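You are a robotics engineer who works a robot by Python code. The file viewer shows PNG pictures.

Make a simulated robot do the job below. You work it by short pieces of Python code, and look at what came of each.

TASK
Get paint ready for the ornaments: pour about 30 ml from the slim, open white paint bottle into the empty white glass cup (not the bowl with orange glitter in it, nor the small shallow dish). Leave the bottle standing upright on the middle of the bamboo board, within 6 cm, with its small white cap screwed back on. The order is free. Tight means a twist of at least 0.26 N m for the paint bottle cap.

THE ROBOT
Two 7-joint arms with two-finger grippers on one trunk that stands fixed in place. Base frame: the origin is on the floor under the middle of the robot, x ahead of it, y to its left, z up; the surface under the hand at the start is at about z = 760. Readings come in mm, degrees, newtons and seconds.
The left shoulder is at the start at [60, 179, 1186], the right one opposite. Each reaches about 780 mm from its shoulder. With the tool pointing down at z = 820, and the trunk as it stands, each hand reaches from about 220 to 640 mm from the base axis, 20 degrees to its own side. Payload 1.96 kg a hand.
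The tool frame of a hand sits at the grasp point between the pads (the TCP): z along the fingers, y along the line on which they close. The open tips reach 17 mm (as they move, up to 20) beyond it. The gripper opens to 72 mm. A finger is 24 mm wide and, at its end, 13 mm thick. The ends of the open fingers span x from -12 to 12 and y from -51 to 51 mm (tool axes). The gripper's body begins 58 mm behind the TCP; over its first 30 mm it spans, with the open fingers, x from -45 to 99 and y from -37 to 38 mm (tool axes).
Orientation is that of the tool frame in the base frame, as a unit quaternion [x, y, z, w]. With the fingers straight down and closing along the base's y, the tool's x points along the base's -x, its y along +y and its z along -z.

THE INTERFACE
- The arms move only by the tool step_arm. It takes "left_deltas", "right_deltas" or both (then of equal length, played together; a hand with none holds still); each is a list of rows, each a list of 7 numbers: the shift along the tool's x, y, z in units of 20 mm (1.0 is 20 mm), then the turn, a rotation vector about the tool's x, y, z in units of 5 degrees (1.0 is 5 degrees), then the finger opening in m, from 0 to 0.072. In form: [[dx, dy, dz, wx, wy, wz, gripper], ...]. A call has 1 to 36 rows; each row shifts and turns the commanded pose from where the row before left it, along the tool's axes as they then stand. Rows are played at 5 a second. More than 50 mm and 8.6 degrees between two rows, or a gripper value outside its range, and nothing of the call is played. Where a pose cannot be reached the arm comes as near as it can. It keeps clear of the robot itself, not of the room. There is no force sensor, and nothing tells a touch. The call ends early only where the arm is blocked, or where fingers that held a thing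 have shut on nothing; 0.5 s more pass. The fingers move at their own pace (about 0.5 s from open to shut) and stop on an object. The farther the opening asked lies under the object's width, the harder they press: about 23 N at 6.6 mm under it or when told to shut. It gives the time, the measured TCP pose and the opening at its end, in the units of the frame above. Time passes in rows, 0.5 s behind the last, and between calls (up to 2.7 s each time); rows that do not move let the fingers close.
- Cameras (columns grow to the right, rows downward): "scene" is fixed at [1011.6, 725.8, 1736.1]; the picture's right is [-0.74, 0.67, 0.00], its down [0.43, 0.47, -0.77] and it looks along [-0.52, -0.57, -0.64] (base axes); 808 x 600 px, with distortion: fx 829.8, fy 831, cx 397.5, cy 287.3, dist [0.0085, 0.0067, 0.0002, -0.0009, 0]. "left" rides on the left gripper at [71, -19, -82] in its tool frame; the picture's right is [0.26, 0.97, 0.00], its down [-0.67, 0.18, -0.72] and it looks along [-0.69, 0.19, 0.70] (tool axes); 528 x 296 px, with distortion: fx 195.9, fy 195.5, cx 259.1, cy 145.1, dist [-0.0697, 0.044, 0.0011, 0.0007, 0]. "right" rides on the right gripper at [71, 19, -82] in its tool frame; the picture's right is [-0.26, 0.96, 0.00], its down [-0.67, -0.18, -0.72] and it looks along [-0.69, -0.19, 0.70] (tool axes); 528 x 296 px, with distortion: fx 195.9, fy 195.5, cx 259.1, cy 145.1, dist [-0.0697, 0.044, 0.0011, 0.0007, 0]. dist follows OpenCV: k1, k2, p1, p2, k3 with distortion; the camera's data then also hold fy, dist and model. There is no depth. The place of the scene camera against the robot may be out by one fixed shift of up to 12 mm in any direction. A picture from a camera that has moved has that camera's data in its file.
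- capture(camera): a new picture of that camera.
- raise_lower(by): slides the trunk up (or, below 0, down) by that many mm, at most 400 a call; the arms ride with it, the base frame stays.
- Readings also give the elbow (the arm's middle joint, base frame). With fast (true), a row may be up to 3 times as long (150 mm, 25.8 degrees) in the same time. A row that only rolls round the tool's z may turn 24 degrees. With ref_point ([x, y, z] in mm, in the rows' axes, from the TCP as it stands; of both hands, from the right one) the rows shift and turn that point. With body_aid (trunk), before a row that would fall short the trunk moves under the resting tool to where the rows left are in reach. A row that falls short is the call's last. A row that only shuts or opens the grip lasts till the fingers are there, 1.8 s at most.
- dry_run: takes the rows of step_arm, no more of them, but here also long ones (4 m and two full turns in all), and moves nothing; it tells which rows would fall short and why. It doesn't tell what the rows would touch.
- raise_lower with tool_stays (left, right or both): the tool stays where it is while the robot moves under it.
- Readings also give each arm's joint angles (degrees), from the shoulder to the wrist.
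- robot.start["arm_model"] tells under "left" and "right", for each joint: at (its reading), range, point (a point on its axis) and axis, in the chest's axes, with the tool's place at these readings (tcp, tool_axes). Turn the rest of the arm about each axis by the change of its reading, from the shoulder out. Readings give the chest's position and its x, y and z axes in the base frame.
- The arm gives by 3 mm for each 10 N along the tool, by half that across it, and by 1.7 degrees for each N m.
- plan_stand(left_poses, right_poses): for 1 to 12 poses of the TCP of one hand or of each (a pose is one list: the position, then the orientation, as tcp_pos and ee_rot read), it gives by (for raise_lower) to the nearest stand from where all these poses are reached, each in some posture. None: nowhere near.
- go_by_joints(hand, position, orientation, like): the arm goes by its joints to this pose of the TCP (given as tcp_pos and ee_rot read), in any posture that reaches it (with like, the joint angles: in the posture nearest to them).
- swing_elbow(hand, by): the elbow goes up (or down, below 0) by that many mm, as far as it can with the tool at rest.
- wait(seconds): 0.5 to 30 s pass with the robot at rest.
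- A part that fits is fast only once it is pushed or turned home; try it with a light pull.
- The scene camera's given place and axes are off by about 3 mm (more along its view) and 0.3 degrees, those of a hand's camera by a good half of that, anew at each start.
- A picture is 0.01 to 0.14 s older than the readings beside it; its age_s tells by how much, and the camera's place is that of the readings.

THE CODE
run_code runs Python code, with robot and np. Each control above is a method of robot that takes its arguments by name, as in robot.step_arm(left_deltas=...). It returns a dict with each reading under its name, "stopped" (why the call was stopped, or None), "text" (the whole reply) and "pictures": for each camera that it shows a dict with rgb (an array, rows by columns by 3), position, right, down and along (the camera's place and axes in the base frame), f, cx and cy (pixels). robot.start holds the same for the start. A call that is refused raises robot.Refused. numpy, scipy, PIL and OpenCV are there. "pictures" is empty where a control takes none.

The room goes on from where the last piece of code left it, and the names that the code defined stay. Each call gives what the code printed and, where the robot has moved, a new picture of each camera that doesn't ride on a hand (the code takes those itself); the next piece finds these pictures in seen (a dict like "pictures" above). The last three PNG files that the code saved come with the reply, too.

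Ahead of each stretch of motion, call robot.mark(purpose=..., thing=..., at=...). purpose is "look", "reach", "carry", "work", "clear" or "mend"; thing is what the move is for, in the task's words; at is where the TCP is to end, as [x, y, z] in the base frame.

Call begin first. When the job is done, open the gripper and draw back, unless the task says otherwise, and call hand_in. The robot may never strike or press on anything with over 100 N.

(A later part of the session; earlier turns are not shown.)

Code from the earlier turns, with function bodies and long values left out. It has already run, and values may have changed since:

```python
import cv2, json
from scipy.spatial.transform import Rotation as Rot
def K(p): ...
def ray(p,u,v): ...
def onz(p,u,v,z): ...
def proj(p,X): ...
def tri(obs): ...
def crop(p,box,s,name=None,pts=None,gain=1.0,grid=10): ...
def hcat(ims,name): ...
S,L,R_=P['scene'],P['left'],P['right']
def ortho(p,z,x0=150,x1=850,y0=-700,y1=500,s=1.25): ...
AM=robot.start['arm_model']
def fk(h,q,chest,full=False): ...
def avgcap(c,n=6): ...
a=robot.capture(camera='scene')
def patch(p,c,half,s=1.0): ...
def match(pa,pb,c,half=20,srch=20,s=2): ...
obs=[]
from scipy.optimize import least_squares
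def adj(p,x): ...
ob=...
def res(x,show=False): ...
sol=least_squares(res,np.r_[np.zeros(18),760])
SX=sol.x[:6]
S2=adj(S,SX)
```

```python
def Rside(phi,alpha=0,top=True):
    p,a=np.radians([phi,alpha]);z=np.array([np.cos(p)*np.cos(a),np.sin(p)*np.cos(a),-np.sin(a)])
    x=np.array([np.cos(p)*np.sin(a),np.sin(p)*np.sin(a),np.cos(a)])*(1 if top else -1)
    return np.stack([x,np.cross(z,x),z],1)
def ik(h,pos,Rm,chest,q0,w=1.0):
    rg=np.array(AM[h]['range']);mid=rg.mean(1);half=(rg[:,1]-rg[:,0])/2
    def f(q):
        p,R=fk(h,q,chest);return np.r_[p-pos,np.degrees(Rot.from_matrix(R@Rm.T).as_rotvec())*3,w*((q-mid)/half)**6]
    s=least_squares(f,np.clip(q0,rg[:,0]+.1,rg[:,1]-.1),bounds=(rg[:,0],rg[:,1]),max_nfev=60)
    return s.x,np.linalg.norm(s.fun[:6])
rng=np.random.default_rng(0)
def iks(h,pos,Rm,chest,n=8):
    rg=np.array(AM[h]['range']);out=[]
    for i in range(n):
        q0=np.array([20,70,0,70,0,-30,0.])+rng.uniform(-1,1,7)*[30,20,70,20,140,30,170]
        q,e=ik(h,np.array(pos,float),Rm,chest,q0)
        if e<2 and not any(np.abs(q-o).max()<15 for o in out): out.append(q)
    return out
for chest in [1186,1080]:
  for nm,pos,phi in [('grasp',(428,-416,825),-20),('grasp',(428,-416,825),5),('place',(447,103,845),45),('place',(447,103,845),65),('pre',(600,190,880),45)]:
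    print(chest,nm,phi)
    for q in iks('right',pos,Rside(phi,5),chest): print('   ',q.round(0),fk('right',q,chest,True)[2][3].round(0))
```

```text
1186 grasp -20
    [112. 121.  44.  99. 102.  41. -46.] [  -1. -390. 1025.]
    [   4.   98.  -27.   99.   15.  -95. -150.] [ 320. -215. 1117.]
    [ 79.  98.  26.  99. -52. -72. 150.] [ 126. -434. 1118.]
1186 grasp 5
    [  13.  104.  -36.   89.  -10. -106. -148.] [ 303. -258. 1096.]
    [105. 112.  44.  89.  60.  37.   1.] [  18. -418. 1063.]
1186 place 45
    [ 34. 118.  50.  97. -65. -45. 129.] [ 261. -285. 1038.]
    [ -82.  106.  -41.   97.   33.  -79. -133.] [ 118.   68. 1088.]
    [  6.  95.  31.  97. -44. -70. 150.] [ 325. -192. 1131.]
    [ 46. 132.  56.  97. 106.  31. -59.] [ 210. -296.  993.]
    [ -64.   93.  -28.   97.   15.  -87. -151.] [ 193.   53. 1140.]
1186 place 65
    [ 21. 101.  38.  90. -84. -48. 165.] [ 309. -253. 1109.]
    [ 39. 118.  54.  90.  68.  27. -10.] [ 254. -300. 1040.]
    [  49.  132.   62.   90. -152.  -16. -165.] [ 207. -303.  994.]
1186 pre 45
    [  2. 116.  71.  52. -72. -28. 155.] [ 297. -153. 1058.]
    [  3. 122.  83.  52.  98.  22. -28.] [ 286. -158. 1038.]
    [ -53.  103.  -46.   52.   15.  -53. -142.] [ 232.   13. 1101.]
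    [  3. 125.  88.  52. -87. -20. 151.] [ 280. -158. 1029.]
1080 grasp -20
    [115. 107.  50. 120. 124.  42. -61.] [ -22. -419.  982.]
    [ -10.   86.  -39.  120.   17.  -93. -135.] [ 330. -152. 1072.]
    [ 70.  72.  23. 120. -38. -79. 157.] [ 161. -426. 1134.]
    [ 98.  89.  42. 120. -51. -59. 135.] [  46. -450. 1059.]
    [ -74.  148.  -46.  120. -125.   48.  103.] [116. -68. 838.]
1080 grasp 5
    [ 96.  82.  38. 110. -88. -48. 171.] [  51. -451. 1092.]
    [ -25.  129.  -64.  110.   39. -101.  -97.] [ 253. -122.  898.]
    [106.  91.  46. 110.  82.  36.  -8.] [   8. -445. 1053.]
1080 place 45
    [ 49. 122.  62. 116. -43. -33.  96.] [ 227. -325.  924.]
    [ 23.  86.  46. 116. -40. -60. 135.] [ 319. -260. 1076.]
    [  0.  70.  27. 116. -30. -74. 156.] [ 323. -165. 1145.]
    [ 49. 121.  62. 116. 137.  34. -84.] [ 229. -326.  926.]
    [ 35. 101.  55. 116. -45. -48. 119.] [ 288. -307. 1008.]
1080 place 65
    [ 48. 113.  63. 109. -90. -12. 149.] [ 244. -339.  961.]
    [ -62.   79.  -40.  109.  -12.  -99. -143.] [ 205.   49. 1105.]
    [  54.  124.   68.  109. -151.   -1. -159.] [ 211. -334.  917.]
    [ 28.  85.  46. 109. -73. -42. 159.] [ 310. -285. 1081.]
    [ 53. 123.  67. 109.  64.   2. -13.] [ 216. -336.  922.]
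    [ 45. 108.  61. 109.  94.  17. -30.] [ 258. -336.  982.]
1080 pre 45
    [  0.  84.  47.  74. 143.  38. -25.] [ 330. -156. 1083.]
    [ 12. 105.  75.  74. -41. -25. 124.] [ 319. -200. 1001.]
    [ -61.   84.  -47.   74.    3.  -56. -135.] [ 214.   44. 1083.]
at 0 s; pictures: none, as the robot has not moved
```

```python
R2=adj(R_,sol.x[12:18]);L2=adj(L,sol.x[6:12])
def ring(c,r,z,n=40): 
    a=np.linspace(0,2*np.pi,n,endpoint=False); return np.stack([c[0]+r*np.cos(a),c[1]+r*np.sin(a),np.full(n,z)],1)
B0=np.array([427.6,-415.7])
pts=np.vstack([ring(B0,22.5,748),ring(B0,22.5,860),ring(B0,10,878),ring(B0,10,896.4)])
hcat([crop(S,(185,195,250,295),9,gain=1.5,pts=proj(S2,pts)),crop(R_,(220,30,285,120),10,gain=1.2,pts=proj(R2,pts))],'a.png')
Rr=Rot.from_quat(robot.start['right_ee_rot']).as_matrix();pr=np.array(robot.start['right_tcp_pos'])
tp=np.array([[71,19,-82],[99,19,-88],[99,38,-88],[99,0,-88],[99,19,-58],[-45,0,-58],[0,0,-118],[0,0,-188]])
crop(S,(190,0,310,155),7,'b.png',gain=1.8,pts=proj(S2,tp@Rr.T+pr));print(proj(S2,tp@Rr.T+pr))
def rows_from(poses,p0,R0,g):
    rows=[];p,Rm=np.array(p0,float),R0
    gs=np.broadcast_to(g,(len(poses),))
    for (p1,R1),gg in zip(poses,gs):
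        rows.append([*(Rm.T@(p1-p)/20),*(np.degrees(Rot.from_matrix(Rm.T@R1).as_rotvec())/5),float(gg)]);p,Rm=np.array(p1,float),R1
    return [[float(v) for v in r] for r in rows]
r=robot.dry_run(right_deltas=rows_from([(np.array([360,-405,870.]),Rside(-10,15,False)),(np.array([428,-416,848.]),Rside(-10,15,False))],pr,Rr,.072));print(r)
```

```text
[[274.56  67.62]
 [287.92  59.35]
 [294.73  63.02]
 [281.21  55.75]
 [289.42  76.09]
 [210.44  98.64]
 [229.14  55.57]
 [223.2   12.6 ]]
{'stopped': None, 'text': 'every row is in reach', 'every row is in reach': '', 'pictures': {}}
at 0 s; pictures: scene, a.png, b.png
```

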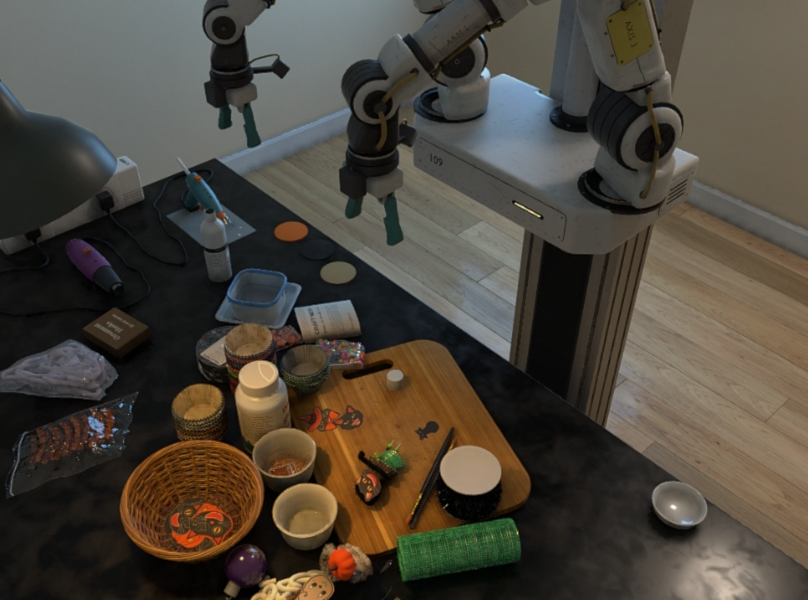

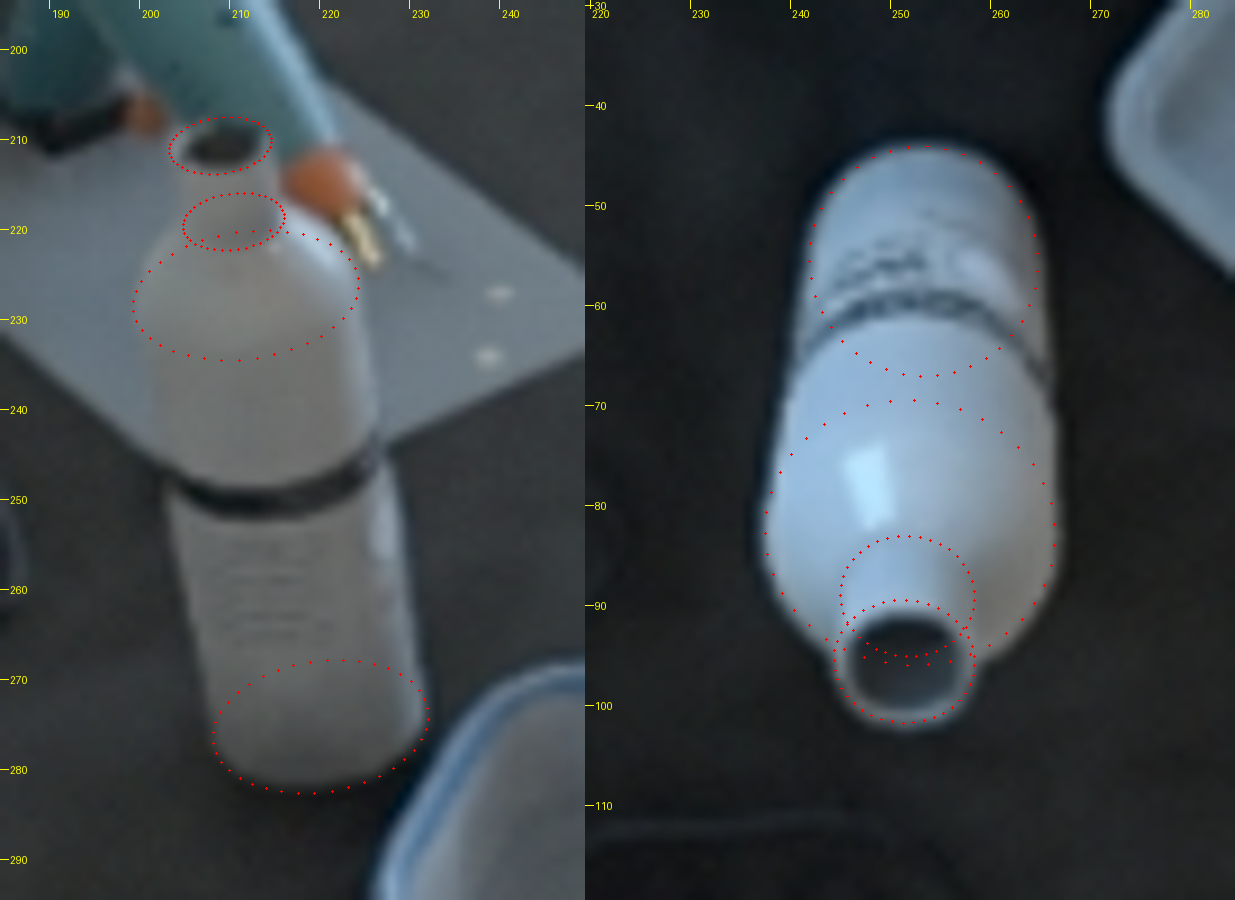

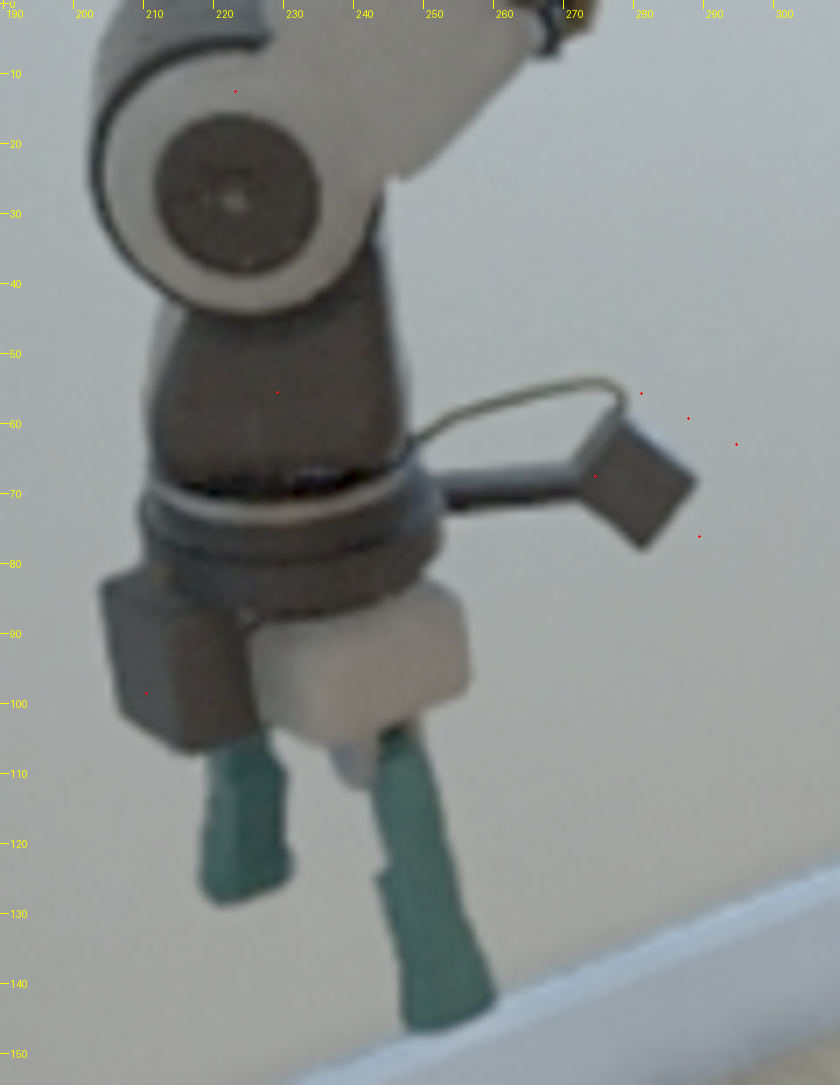

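```python
from scipy.interpolate import CubicSpline, PchipInterpolator
from scipy.spatial.transform import Slerp
def Rz(a): return Rot.from_euler('z',a,degrees=True).as_matrix()
def Rdown(yaw): return Rz(yaw)@np.diag([-1.,1,-1])
def pose(r,h): return np.array(r[h+'_tcp_pos'],float),Rot.from_quat(r[h+'_ee_rot']).as_matrix()
CMD={h:pose(robot.start,h) for h in('left','right')};G={'left':.072,'right':.072};last=robot.start
def ang(A,B): return np.degrees(Rot.from_matrix(A.T@B).magnitude())
def path(start,wps,vmax=30,wmax=7,n=None):
    W=[start]+[(np.array(p,float),R) for p,R in wps]
    s=np.r_[0,np.cumsum([max(np.linalg.norm(b[0]-a[0])/vmax,ang(a[1],b[1])/wmax,1e-3) for a,b in zip(W,W[1:])])]
    f=PchipInterpolator(s,np.array([w[0] for w in W]));sl=Slerp(s,Rot.from_matrix([w[1] for w in W]))
    n=n or int(np.ceil(s[-1]/0.8))+1
    t=(np.arange(n)+.5)/n;v=np.minimum(1,np.minimum(t,1-t)/.2);u=np.clip(np.cumsum(v)/v.sum()*s[-1],0,s[-1])
    return [(f(x),sl(x).as_matrix()) for x in u]
def show(r):
    print('t',r.get('t'),'stopped',r['stopped'],'chest',r.get('chest position'))
    for h in('left','right'):
        p,Rm=pose(r,h);print(' ',h,p,'err',p-CMD[h][0],'roterr',np.degrees(Rot.from_matrix(Rm@CMD[h][1].T).as_rotvec()),'open',r[h+'_opening'],'q',r[h+'_joint angles'])
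def go(left=None,right=None,gl=None,gr=None,quiet=False,**kw):
    global last
    a={}
    for h,ps,g in(('left',left,gl),('right',right,gr)):
        if ps is not None: a[h+'_deltas']=rows_from(ps,*CMD[h],G[h] if g is None else g)
    r=robot.step_arm(**a,**kw)
    for h,ps in(('left',left),('right',right)):
        if ps is not None: CMD[h]=(np.array(ps[-1][0],float),ps[-1][1]);G[h]=a[h+'_deltas'][-1][6]
    last=r
    if not quiet: show(r)
    if r['stopped'] or 'short' in r['text']: print(r['text'])
    return r
def dry(h,ps): return robot.dry_run(**{h+'_deltas':rows_from([(np.array(p,float),R) for p,R in ps],*CMD[h],G[h])})['text']
def cap(c): return robot.capture(camera=c)['pictures'][c]
CUP=np.array([649.5,147.])
AL=10;HM=51.5
def pourpose(th,lipz,d=-37,phi=40,back=8):
    dv=np.array([np.cos(np.radians(d)),np.sin(np.radians(d)),0]);n=np.cross([0,0,1],dv)
    T=Rot.from_rotvec(n*np.radians(th)).as_matrix()
    lip=np.r_[CUP,lipz]-back*dv
    return lip-T@(np.array([0,0,HM])+9*dv),T@Rside(phi,AL,False)
route=[((355,-404,858),Rside(-10,AL,False)),((427.6,-415.7,845),Rside(-10,AL,False)),((428,-405,950),Rside(-10,AL,False)),((440,-150,965),Rside(15,AL,False)),((490,110,945),Rside(40,AL,False)),pourpose(40,925),pourpose(60,880),pourpose(80,835),pourpose(105,830),pourpose(40,925),((447,103,900),Rside(40,AL,False)),((447,103,861),Rside(40,AL,False))]
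print(dry('right',route))
q=np.array(robot.start['right_joint angles'])
for p,Rm in route:
    q,e=ik('right',np.array(p,float),Rm,1186,q);print(np.round(p),q.round(0),round(e,1))
print(dry('left',[((381,31,850),Rdown(70)),((381,31,785),Rdown(70)),((390,250,1010),Rdown(130)),((447,103,930),Rdown(150)),((447,103,900),Rdown(150))]))
```

```text
right hand would fall short: row 7, 9 (row 7: the arm would meet the robot's body; short by 32.0 mm and 20.0 degrees; another posture of the arm reaches the last pose; with body_aid the robot looks for a place from which the rows are in reach)
[ 355 -404  858] [ 74.  81.  10. 116. -58. -80. -19.] 0.0
[ 428. -416.  845.] [ 66.  84.  14. 104. -50. -73. -15.] 0.0
[ 428 -405  950] [ 69.  62.  19. 124. -45. -70. -16.] 0.0
[ 440 -150  965] [ 56.  71.  36. 138. -40. -71. -42.] 0.0
[490 110 945] [ 26.  94.  55. 109. -31. -50. -57.] 0.0
[611. 176. 891.] [  6. 107.  67.  58. -63. -14.  13.] 0.0
[604. 181. 862.] [   1.  109.   63.   48. -101.  -17.   73.] 0.0
[601. 183. 835.] [ -13.  111.   41.   27. -101.  -34.  118.] 0.0
[605. 180. 852.] [-18. 114.  30.  14. -98. -44. 155.] 3.4
[611. 176. 891.] [ -24.  117.   51.    2. -119.  -31.   99.] 36.2
[447 103 900] [ -29.  140.  109.    2. -125.  -76.    9.] 147.9
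[447 103 861] [ -30.  142.  109.    2. -123.  -73.    7.] 127.1
every row is in reach
at 0 s; pictures: scene
```

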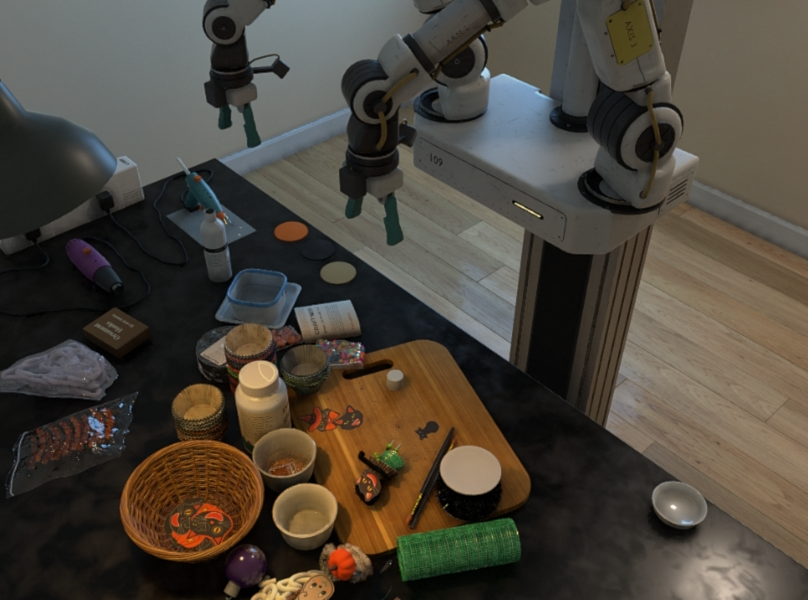

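```python
T3=lambda a,b: tri([(S2,*a),b])[0]
dec=T3((258.5,375),(L2,215,130.5));spool=T3((470.5,470),(L2,378,84));blue=T3((305,361),(L2,205.5,53));tall=T3((249,341),(R2,458,113));wh=T3((368,485),(L2,306.5,105));wb=T3((391,459),(L2,309,83))
g1,g2=onz(S2,402,558,775),onz(S2,516,539,775);pump=onz(S2,341,563,790)
print(dec,spool,blue,tall,wh,wb,g1,g2,pump)
CYL={'dec':(dec[:2],38,868),'declid':(dec[:2],28,893),'spool':(spool[:2],48,830),'blue':(blue[:2],40,813),'tall':(tall[:2],40,884),'wh':(wh[:2],25,797),'wb':(wb[:2],25,795),'glit':((615,56),46,810),'cup':(CUP,44,803),'pump':(pump[:2],25,805),'basket':((757,40),100,816),'box':((428,-279),62,803),'board':((444,113),230,764)}
def clear(X):
    o={}
    for k,(c,r,z) in CYL.items():
        a=np.linalg.norm(X[:,:2]-c,axis=1)-r;b=X[:,2]-z
        o[k]=np.where((a>0)&(b>0),np.hypot(a,b),np.maximum(a,b)).min()
    u=(g2-g1)/np.linalg.norm(g2-g1);t=np.clip((X-g1)@u,0,np.linalg.norm(g2-g1));o['roll']=(np.linalg.norm(X-g1-t[:,None]*u,axis=1)-29).min()
    k=min(o,key=o.get);return k,round(o[k])
def box(x,y,z): return np.array([[a,b,c] for a in np.linspace(*x,4) for b in np.linspace(*y,4) for c in np.linspace(*z,4)])
HAND=np.vstack([box((-12,12),(-40,40),(-58,20)),box((-45,25),(-38,38),(-90,-58)),box((62,99),(5,38),(-108,-72))]+[ring((0,0),r,z,12) for r,z in[(38,-95),(36,-130),(48,-165),(48,-190),(45,-220)]])
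BOT=np.vstack([ring((0,0),22.5,z,16) for z in np.linspace(-98,15,12)]+[ring((0,0),18,26,16),ring((0,0),10,35,16),ring((0,0),10,HM,16)])@Rside(0,AL,False)
for d,phi in[(-37,20),(-37,0),(-45,25),(-45,10),(-55,25),(-55,10),(-65,15),(-65,0)]:
    print('d',d,'phi',phi)
    for th in(55,70,85,100):
        lz=820
        while True:
            p,Rm=pourpose(th,lz,d,phi)
            if clear(BOT@Rm.T+p)[1]>=12:break
            lz+=2
        q,e=ik('right',p,Rm,1030,np.array([-25,70,0,70,0,-20,th]),w=.01)
        print('  ',th,lz,clear(BOT@Rm.T+p),clear(HAND@Rm.T+p),(p-188*Rm[:,2]).round(),q.round(),round(e,1))
```

```text
[593.98 -24.06 890.52] [449.15 264.48 825.54] [483.76 -67.31 812.6 ] [557.7  -98.65 880.66] [553.23 167.09 788.36] [499.33 151.24 785.62] [589.25 277.5  775.  ] [456.72 358.55 775.  ] [658.67 237.31 790.  ]
d -37 phi 20
   55 886 ('wh', 12) ('cup', 17) [487.  75. 965.] [-23.  57.  11.  76. -31. -10.  71.] 0.0
   70 850 ('wh', 12) ('cup', -2) [506.  61. 947.] [-14.  63.  23.  72. -82.  -9. 122.] 0.0
   85 832 ('cup', 13) ('cup', 4) [527.  45. 940.] [ -12.   67.   23.   66. -110.  -19.  160.] 0.0
   100 822 ('cup', 13) ('declid', 11) [550.  28. 933.] [-24.  68.  -3.  60. -90. -41. 172.] 1.5
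d -37 phi 0
   55 884 ('wh', 12) ('cup', 20) [ 492.  126. 1002.] [-41.  59. -11.  65.   1.  16.  61.] 0.0
   70 850 ('wh', 12) ('cup', 2) [519. 106. 991.] [-26.  63.  10.  59.  -1.  23.  56.] 0.0
   85 832 ('cup', 13) ('wh', 2) [550.  82. 987.] [-20.  69.  18.  50.  11.  34.  46.] 0.0
   100 822 ('cup', 12) ('wh', 6) [583.  58. 980.] [-14.  79.  32.  35.   7.  48.  48.] 0.0
d -45 phi 25
   55 890 ('roll', 13) ('cup', 20) [481.  70. 938.] [-25.  59.   8.  78. -22. -24.  66.] 0.0
   70 860 ('roll', 12) ('cup', 6) [491.  60. 922.] [-21.  63.  11.  75. -38. -26.  89.] 0.0
   85 832 ('cup', 12) ('cup', 3) [503.  47. 902.] [-14.  68.  21.  71. -53. -26. 108.] 0.0
   100 822 ('cup', 12) ('glit', 6) [517.  34. 896.] [-10.  71.  24.  68. -67. -29. 131.] 0.0
d -45 phi 10
   55 890 ('roll', 12) ('cup', 21) [479. 103. 974.] [-33.  57.   1.  74.  17.  -6.  37.] 0.0
   70 860 ('roll', 12) ('cup', 6) [496.  86. 962.] [-20.  61.  18.  71. -38.  -3.  90.] 0.0
   85 832 ('cup', 13) ('cup', 4) [516.  66. 945.] [ -16.   65.   20.   67. -103.  -11.  162.] 0.0
   100 822 ('cup', 13) ('cup', 13) [538.  44. 939.] [-23.  66.   4.  63. -90. -30. 172.] 3.1
d -55 phi 25
   55 904 ('roll', 12) ('spool', 34) [473.  81. 927.] [-27.  61.   7.  77.  -9. -33.  56.] 0.0
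   70 876 ('roll', 13) ('cup', 23) [477.  75. 908.] [-25.  64.   9.  75. -17. -36.  75.] 0.0
   85 840 ('roll', 12) ('cup', 4) [483.  67. 879.] [-23.  69.  11.  72. -24. -39.  92.] 0.0
   100 822 ('cup', 13) ('cup', 8) [489.  58. 866.] [-23.  71.   9.  70. -28. -43. 112.] 0.0
d -55 phi 10
   55 904 ('roll', 12) ('cup', 34) [470. 111. 965.] [-31.  58.   7.  74.  26. -18.  28.] 0.0
   70 876 ('roll', 12) ('cup', 21) [480.  96. 952.] [-29.  59.   7.  73.  -4. -16.  69.] 0.0
   85 840 ('roll', 12) ('cup', 4) [492.  79. 925.] [-24.  64.  10.  71. -29. -19. 102.] 0.0
   100 822 ('cup', 12) ('cup', 10) [505.  60. 911.] [-17.  68.  18.  69. -47. -22. 124.] 0.0
d -65 phi 15
   55 906 ('roll', 12) ('spool', 30) [464. 113. 929.] [-32.  62.   7.  73.  15. -33.  40.] 0.0
   70 880 ('roll', 13) ('pump', 26) [467. 106. 912.] [-31.  64.   7.  72.   6. -35.  61.] 0.0
   85 842 ('roll', 12) ('cup', 6) [471.  97. 881.] [-30.  69.   6.  70.  -2. -38.  82.] 0.0
   100 822 ('cup', 13) ('cup', 8) [476.  88. 866.] [-27.  72.   8.  68.  -8. -42.  99.] 0.0
d -65 phi 0
   55 908 ('roll', 13) ('cup', 38) [466. 143. 969.] [-41.  60.  -5.  68.  60. -18.  10.] 0.0
   70 880 ('roll', 12) ('cup', 25) [474. 126. 956.] [-34.  61.   4.  69.  38. -17.  37.] 0.0
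   85 842 ('roll', 12) ('cup', 4) [483. 107. 927.] [-30.  65.   7.  68.   6. -18.  78.] 0.0
   100 822 ('cup', 12) ('cup', 10) [493.  86. 911.] [-27.  67.   7.  68. -19. -22. 113.] 0.0
at 0 s; pictures: none, as the robot has not moved
```

```python
robot.mark(purpose='reach',thing='small white cap',at=[402,10,966])
r=robot.raise_lower(by=-130);last=r
for h in CMD: CMD[h]=(CMD[h][0]+[0,0,-130],CMD[h][1])
show(r)
L1,R1=cap('left'),cap('right')
crop(L1,(0,0,528,296),2,'a.png',grid=50);crop(R1,(0,0,528,296),2,'b.png',grid=50)
D,PHI=-55,25
LZ=PchipInterpolator([0,30,45,55,70,85,100,120],[990,945,920,904,876,852,838,830])
PP=lambda th: pourpose(th,float(LZ(th)),D,PHI)
route=route[:4]+[((490,110,945),Rside(PHI,AL,False))]+[PP(t) for t in(40,55,70,85,100,115,70,30)]+[((447,103,900),Rside(40,AL,False)),((447,103,861),Rside(40,AL,False))]
print(dry('right',route))
print(dry('left',[((381,31,850),Rdown(70)),((381,31,785),Rdown(70)),((381,60,880),Rdown(90)),((370,300,940),Rdown(150)),((447,103,950),Rdown(150)),((447,103,900),Rdown(150))]))
```

```text
t 2.2 stopped None chest [1.4, -0.5, 1054.6]
  left [401.8  10.1 966.6] err [-0.4 -0.1  0.6] roterr [0. 0. 0.] open 72.0 q [-23.9, 15.1, 2.6, 109.9, -0.8, 55.1, 26.8]
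  right [ 359.  -388.5  930.4] err [-0.3  0.7  0.2] roterr [ 0.11  0.   -0.  ] open 72.0 q [38.9, 16.4, 4.3, 116.0, -1.6, 47.8, -33.7]
right hand would fall short: row 4, 5, 6, 7, 8, 9, 10, 11, 12, 13, 14, 15 (row 4: joint 4 at its end (1 is at the shoulder); short by 159.0 mm and 15.0 degrees; another posture of the arm reaches the last pose; with body_aid the robot looks for a place from which the rows are in reach)
every row is in reach
at 2 s; pictures: scene, a.png, b.png
```

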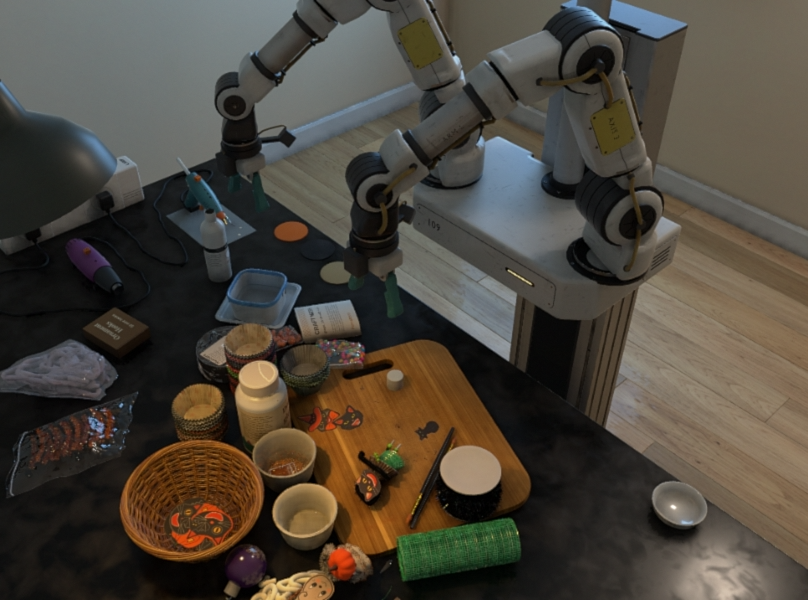

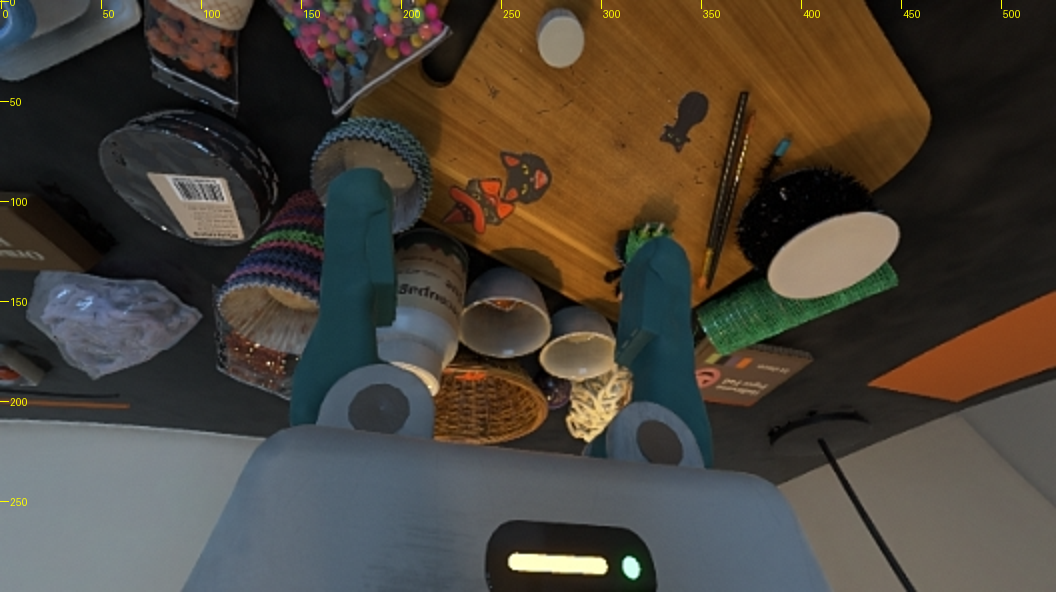

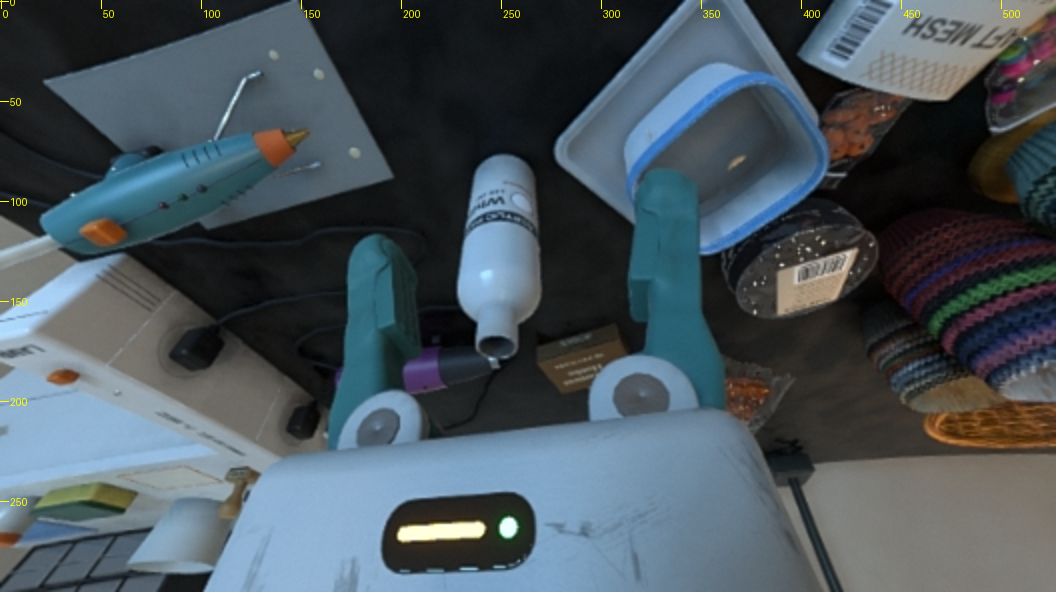

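```python
from scipy.ndimage import map_coordinates, gaussian_filter
def samp(a,uv): return map_coordinates(a,[uv[...,1],uv[...,0]],order=3,mode='nearest')
def edges(p,a,c,r,z,angs,w,sign,n=41):
    out=[]
    for t in np.radians(angs):
        rr=np.linspace(r-w,r+w,n);X=np.stack([c[0]+rr*np.cos(t),c[1]+rr*np.sin(t),np.full(n,z)],1)
        uv=proj(p,X);g=np.gradient(samp(a,uv))*sign;i=g.argmax()
        if 0<i<n-1:
            o=.5*(g[i-1]-g[i+1])/(g[i-1]-2*g[i]+g[i+1]);out.append(uv[i]+o*(uv[i+1]-uv[i-1])/2)
    return np.array(out)
def fitc(p,uv,z):
    X=np.array([onz(p,u,v,z)[:2] for u,v in uv]);s=least_squares(lambda x:np.linalg.norm(X-x[:2],axis=1)-x[2],np.r_[X.mean(0),10],loss='soft_l1',f_scale=.3);return s.x,np.std(s.fun)
hcat([crop(L1,(260,0,300,40),16,gain=1.2,pts=proj(L1,np.vstack([ring((381,31),13,785),ring((381,31),13,763)]))),crop(R1,(220,70,280,190),8,gain=1.2,pts=proj(R1,pts))],'a.png')
print(tri([(R_,251.5,95.8),(R1,247.4,173.0)]),tri([(S2,208.9,210.7),(R1,247.4,173.0)]))
print(tri([(S2,394.6,374.8),(L1,279.8,20.3)]))
route=route[:2]+[((440,-405,950),Rside(-10,AL,False)),((515,-220,1015),Rside(0,AL,False)),((520,30,1015),Rside(PHI,AL,False))]+route[5:]
print(dry('right',route))
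```

```text
(array([ 423.19, -416.17,  908.01]), [0.4, 0.4]) (array([ 429.4 , -416.82,  899.85]), [3.5, 3.5])
(array([380.27,  30.2 , 784.75]), [0.1, 0.1])
right hand would fall short: row 5, 6, 7, 8, 9, 10, 11, 12, 13, 14, 15 (row 5: the arm would meet the other arm; short by 49.0 mm and 5.0 degrees; another posture of the arm reaches the last pose; with body_aid the robot looks for a place from which the rows are in reach)
at 2 s; pictures: scene, a.png
```

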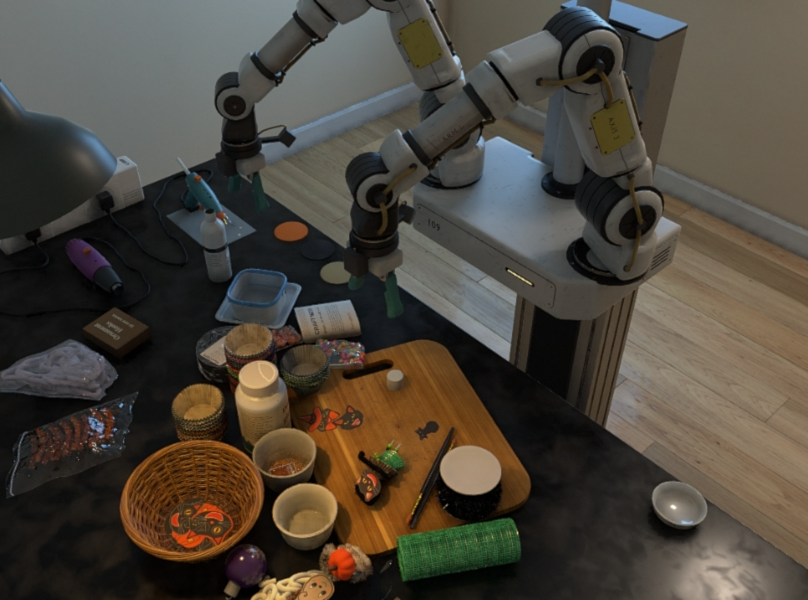

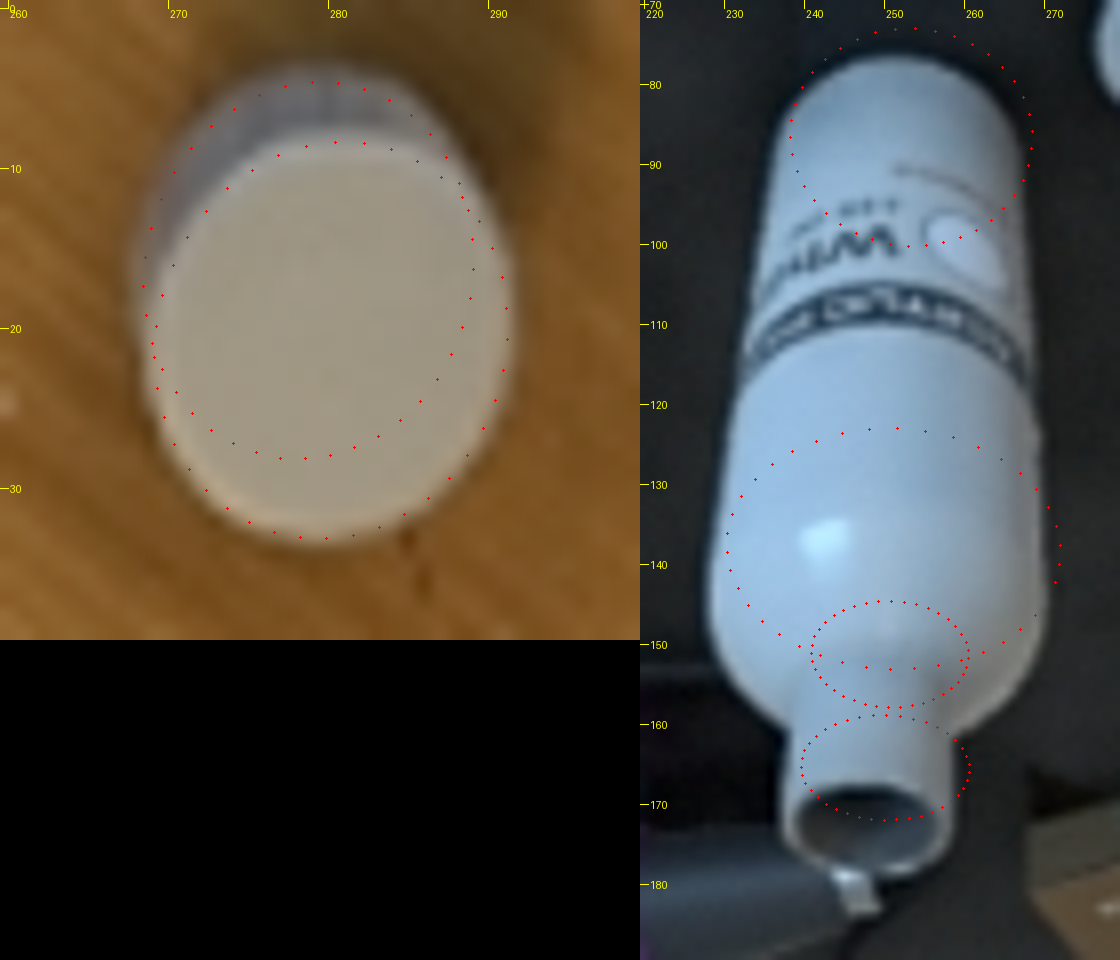

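```python
R1b=cap('right');print(R1b['position'],R1['position'],R_['position'],R1['along'],R_['along'],np.abs(R1b['rgb'].astype(int)-R1['rgb']).mean())
for nm,c,half in[('mat1',(402,-497,745),14),('dot',(378,-513,745),12),('dots',(318,-517,745),22),('lid',(418,-368,750),14),('cable',(465,-505,747),22),('mat2',(402,-672,745),12)]:
    ua,ub,d,sc=match(R_,R1,c,half);print(nm,d,round(sc,2),tri([(R_,*ua),(R1,*ub)]))
for nm,c,half in[('cat',(410,138,762),22),('catface',(485,37,762),22),('corner',(385,318,762),28)]:
    ua,ub,d,sc=match(L,L1,c,half);print(nm,d,round(sc,2),tri([(L,*ua),(L1,*ub)]))
    ua,ub,d,sc=match(L1,S2,c,half);print('   ',d,round(sc,2),tri([(L1,*ua),(S2,*ub)]))
hcat([ortho(p,747,250,550,-720,-320,1.3) for p in(S2,R_,R1)],'a.png')
```

```text
[ 288.1 -369.1 1012.8] [ 288.1 -369.1 1012.8] [ 288.2 -368.3 1141.8] [ 0.69 -0.19 -0.7 ] [ 0.69 -0.19 -0.7 ] 9.105356777231778
mat1 [ 3.  -3.5  0. ] 1.0 (array([ 396.  , -490.31,  765.79]), [0.1, 0.1])
dot [ 3. -4.  0.] 0.99 (array([ 373.05, -504.68,  767.58]), [0.2, 0.2])
dots [-17.5  -3.    0. ] 0.89 (array([ 307.14, -502.31,  779.79]), [8.4, 8.4])
lid [ 4. -1.  0.] 1.0 (array([ 410.59, -368.53,  772.44]), [0.5, 0.5])
cable [ 3.5 -4.   0. ] 0.76 (array([ 456.61, -499.16,  765.03]), [0.5, 0.5])
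mat2 [ 3.5 -7.   0. ] 0.86 (array([ 396.96, -657.49,  763.78]), [0.4, 0.4])
cat [1. 2. 0.] 0.99 (array([407.7 , 133.78, 773.9 ]), [0.0, 0.0])
    [-3.  -5.5  0. ] 0.97 (array([409.16, 135.4 , 766.41]), [0.5, 0.5])
catface [2.  1.5 0. ] 0.96 (array([480.07,  35.94, 774.94]), [0.4, 0.4])
    [-5.  -1.5  0. ] 0.93 (array([482.34,  37.12, 765.64]), [1.0, 1.0])
corner [0.5 3.5 0. ] 1.0 (array([383.7 , 310.37, 771.66]), [0.1, 0.1])
    [ -1.5 -10.    0. ] 0.97 (array([385.17, 310.67, 767.32]), [1.5, 1.5])
at 2 s; pictures: a.png
```

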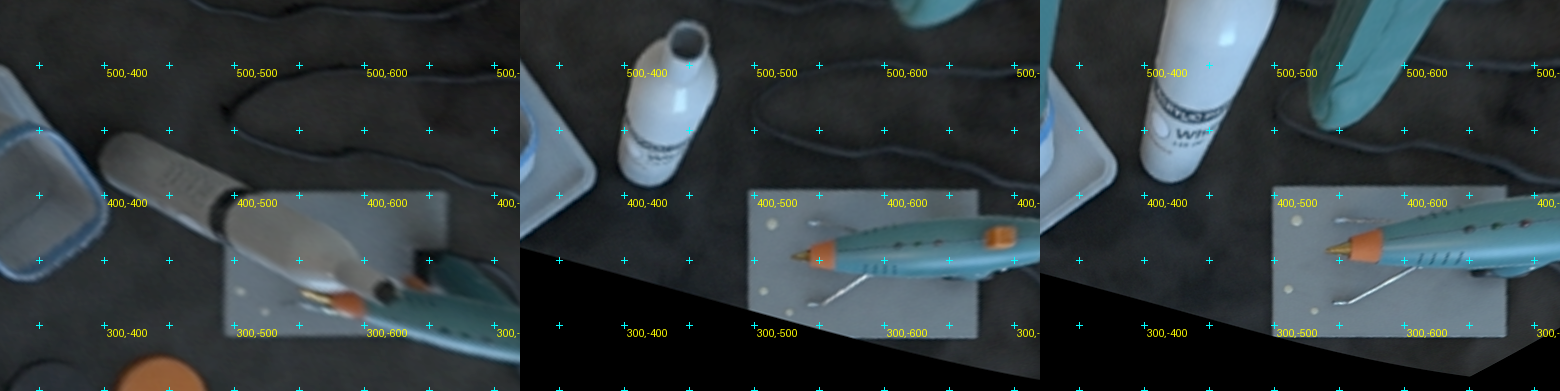

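```python
R1c=cap('right');L1c=cap('left')
print([p['rgb'].mean().round(1) for p in(R_,R1,R1b,R1c,L,L1,L1c)],[p['age_s'] for p in(R1,R1b,R1c)])
for nm,c,half in[('mat1',(402,-497,745),14),('lid',(418,-368,750),14),('mat2',(402,-672,745),12)]:
    for pb in(R1b,R1c):
        ua,ub,d,sc=match(R_,pb,c,half,10,5);print(nm,d,round(sc,2),tri([(R_,*ua),(pb,*ub)]))
for nm,c,half in[('cat',(410,138,762),22),('corner',(385,318,762),28)]:
    ua,ub,d,sc=match(L,L1c,c,half,10,5);print(nm,d,round(sc,2),tri([(L,*ua),(L1c,*ub)]))
S1=cap('scene');S1a=adj(S1,SX)
ims=[]
for h in('left','right'):
  for s_,r in((S,robot.start),(S1,last)):
    p,Rm=pose(r,h);uv=proj(S2,np.array([[x,y,17] for x in(-12,12) for y in(-51,-38,38,51)])@Rm.T+p);c=uv.mean(0).round().astype(int)
    ims.append(crop(s_,(c[0]-38,c[1]-50,c[0]+38,c[1]+30),9,gain=1.8,pts=uv))
hcat(ims[:2],'a.png');hcat(ims[2:],'b.png')
```

```text
[np.float64(84.7), np.float64(82.6), np.float64(73.5), np.float64(83.2), np.float64(72.2), np.float64(66.2), np.float64(61.0)] [0.085, 0.085, 0.085]
mat1 [ 2.8 -3.6  0. ] 1.0 (array([ 395.99, -490.45,  765.55]), [0.2, 0.2])
mat1 [ 2.8 -3.6  0. ] 1.0 (array([ 395.99, -490.45,  765.55]), [0.2, 0.2])
lid [ 4. -1.  0.] 0.99 (array([ 410.59, -368.53,  772.44]), [0.5, 0.5])
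lid [ 4. -1.  0.] 0.99 (array([ 410.59, -368.53,  772.44]), [0.5, 0.5])
mat2 [ 3.6 -7.   0. ] 0.86 (array([ 396.97, -657.41,  763.86]), [0.4, 0.4])
mat2 [ 3.6 -6.8  0. ] 0.86 (array([ 397.12, -657.71,  763.45]), [0.4, 0.4])
cat [1.2 2.  0. ] 0.98 (array([407.69, 133.57, 774.39]), [0.0, 0.0])
corner [0.4 3.6 0. ] 1.0 (array([383.62, 310.21, 771.87]), [0.1, 0.1])
at 2 s; pictures: a.png, b.png
```

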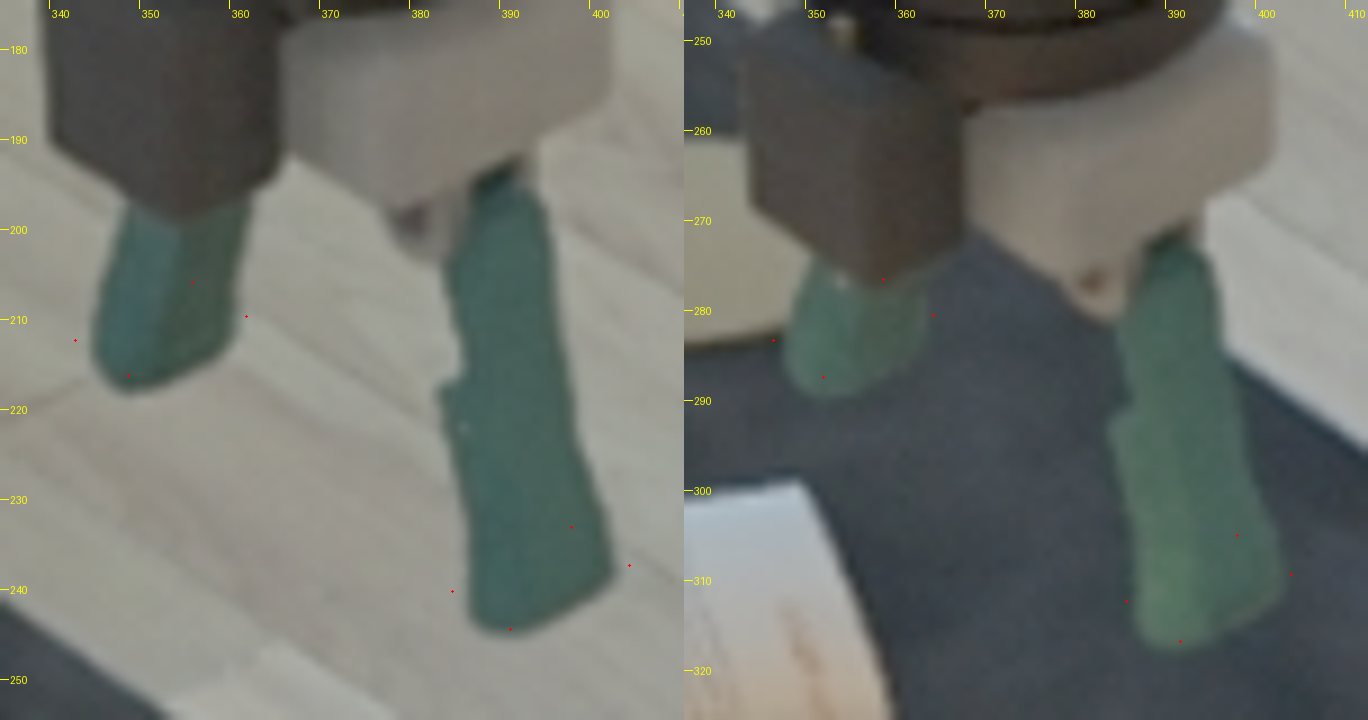

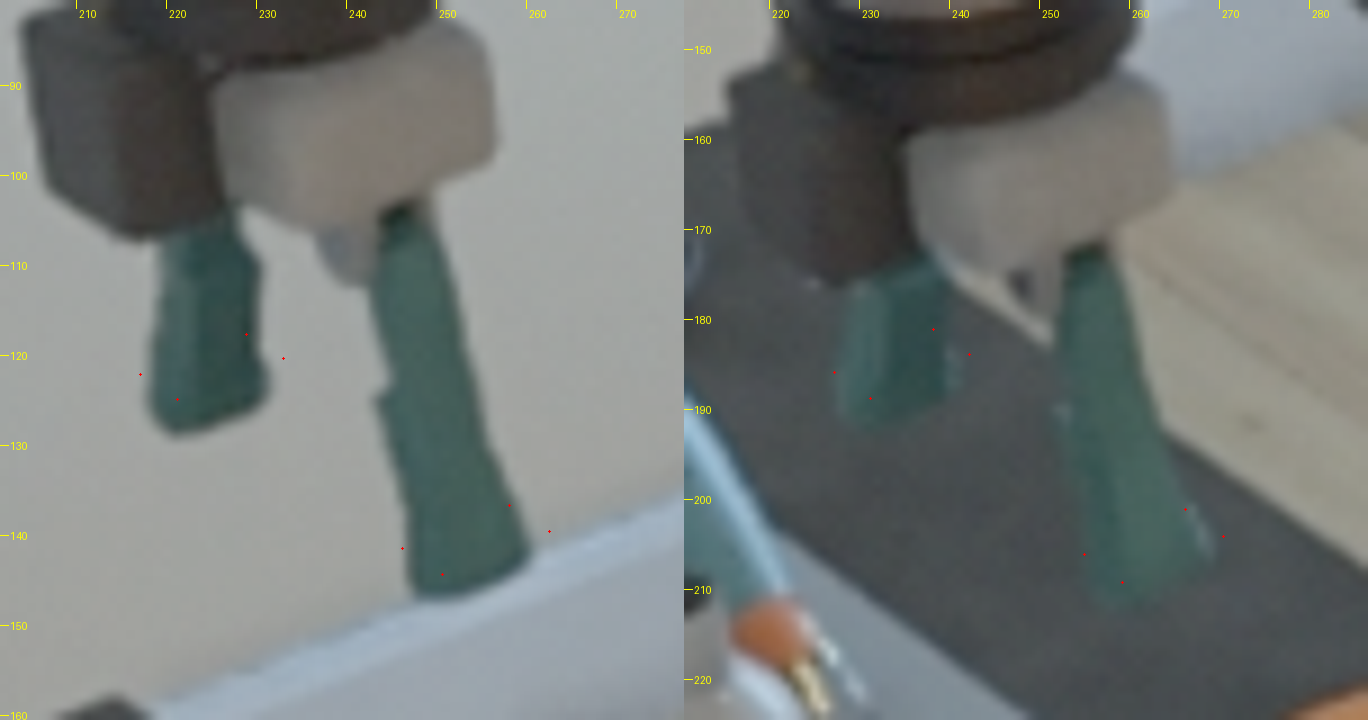

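```python
VIEWS={'L0':(L,'left',pose(robot.start,'left')),'R0':(R_,'right',pose(robot.start,'right')),'L1':(L1,'left',pose(last,'left')),'R1':(R1,'right',pose(last,'right'))}
st1=last
robot.mark(purpose='reach',thing='small white cap',at=[380,30,835])
ps=path(CMD['left'],[((380,30,835),Rdown(75))])
r=go(left=ps,gl=np.linspace(.072,.05,len(ps)))
L3=cap('left');S3=cap('scene');VIEWS['L3']=(L3,'left',pose(r,'left'));st3=r
crop(L3,(0,0,528,296),3,'a.png',grid=50,gain=1.3,pts=proj(L3,np.vstack([ring((380.3,30.2),13.3,785),ring((380.3,30.2),13.3,763)])))
```

```text
t 6.6 stopped None chest [1.5, -0.6, 1054.6]
  left [379.1  30.  837.2] err [-0.9  0.   2.2] roterr [-0.07  0.09  0.05] open 48.7 q [-33.7, 28.9, -9.8, 120.5, 9.4, 31.2, 92.1]
  right [ 359.1 -388.6  930.1] err [-0.2  0.6 -0.1] roterr [ 0.11  0.   -0.  ] open 72.0 q [38.9, 16.4, 4.3, 116.0, -1.6, 47.7, -33.7]
at 7 s; pictures: scene, a.png
```

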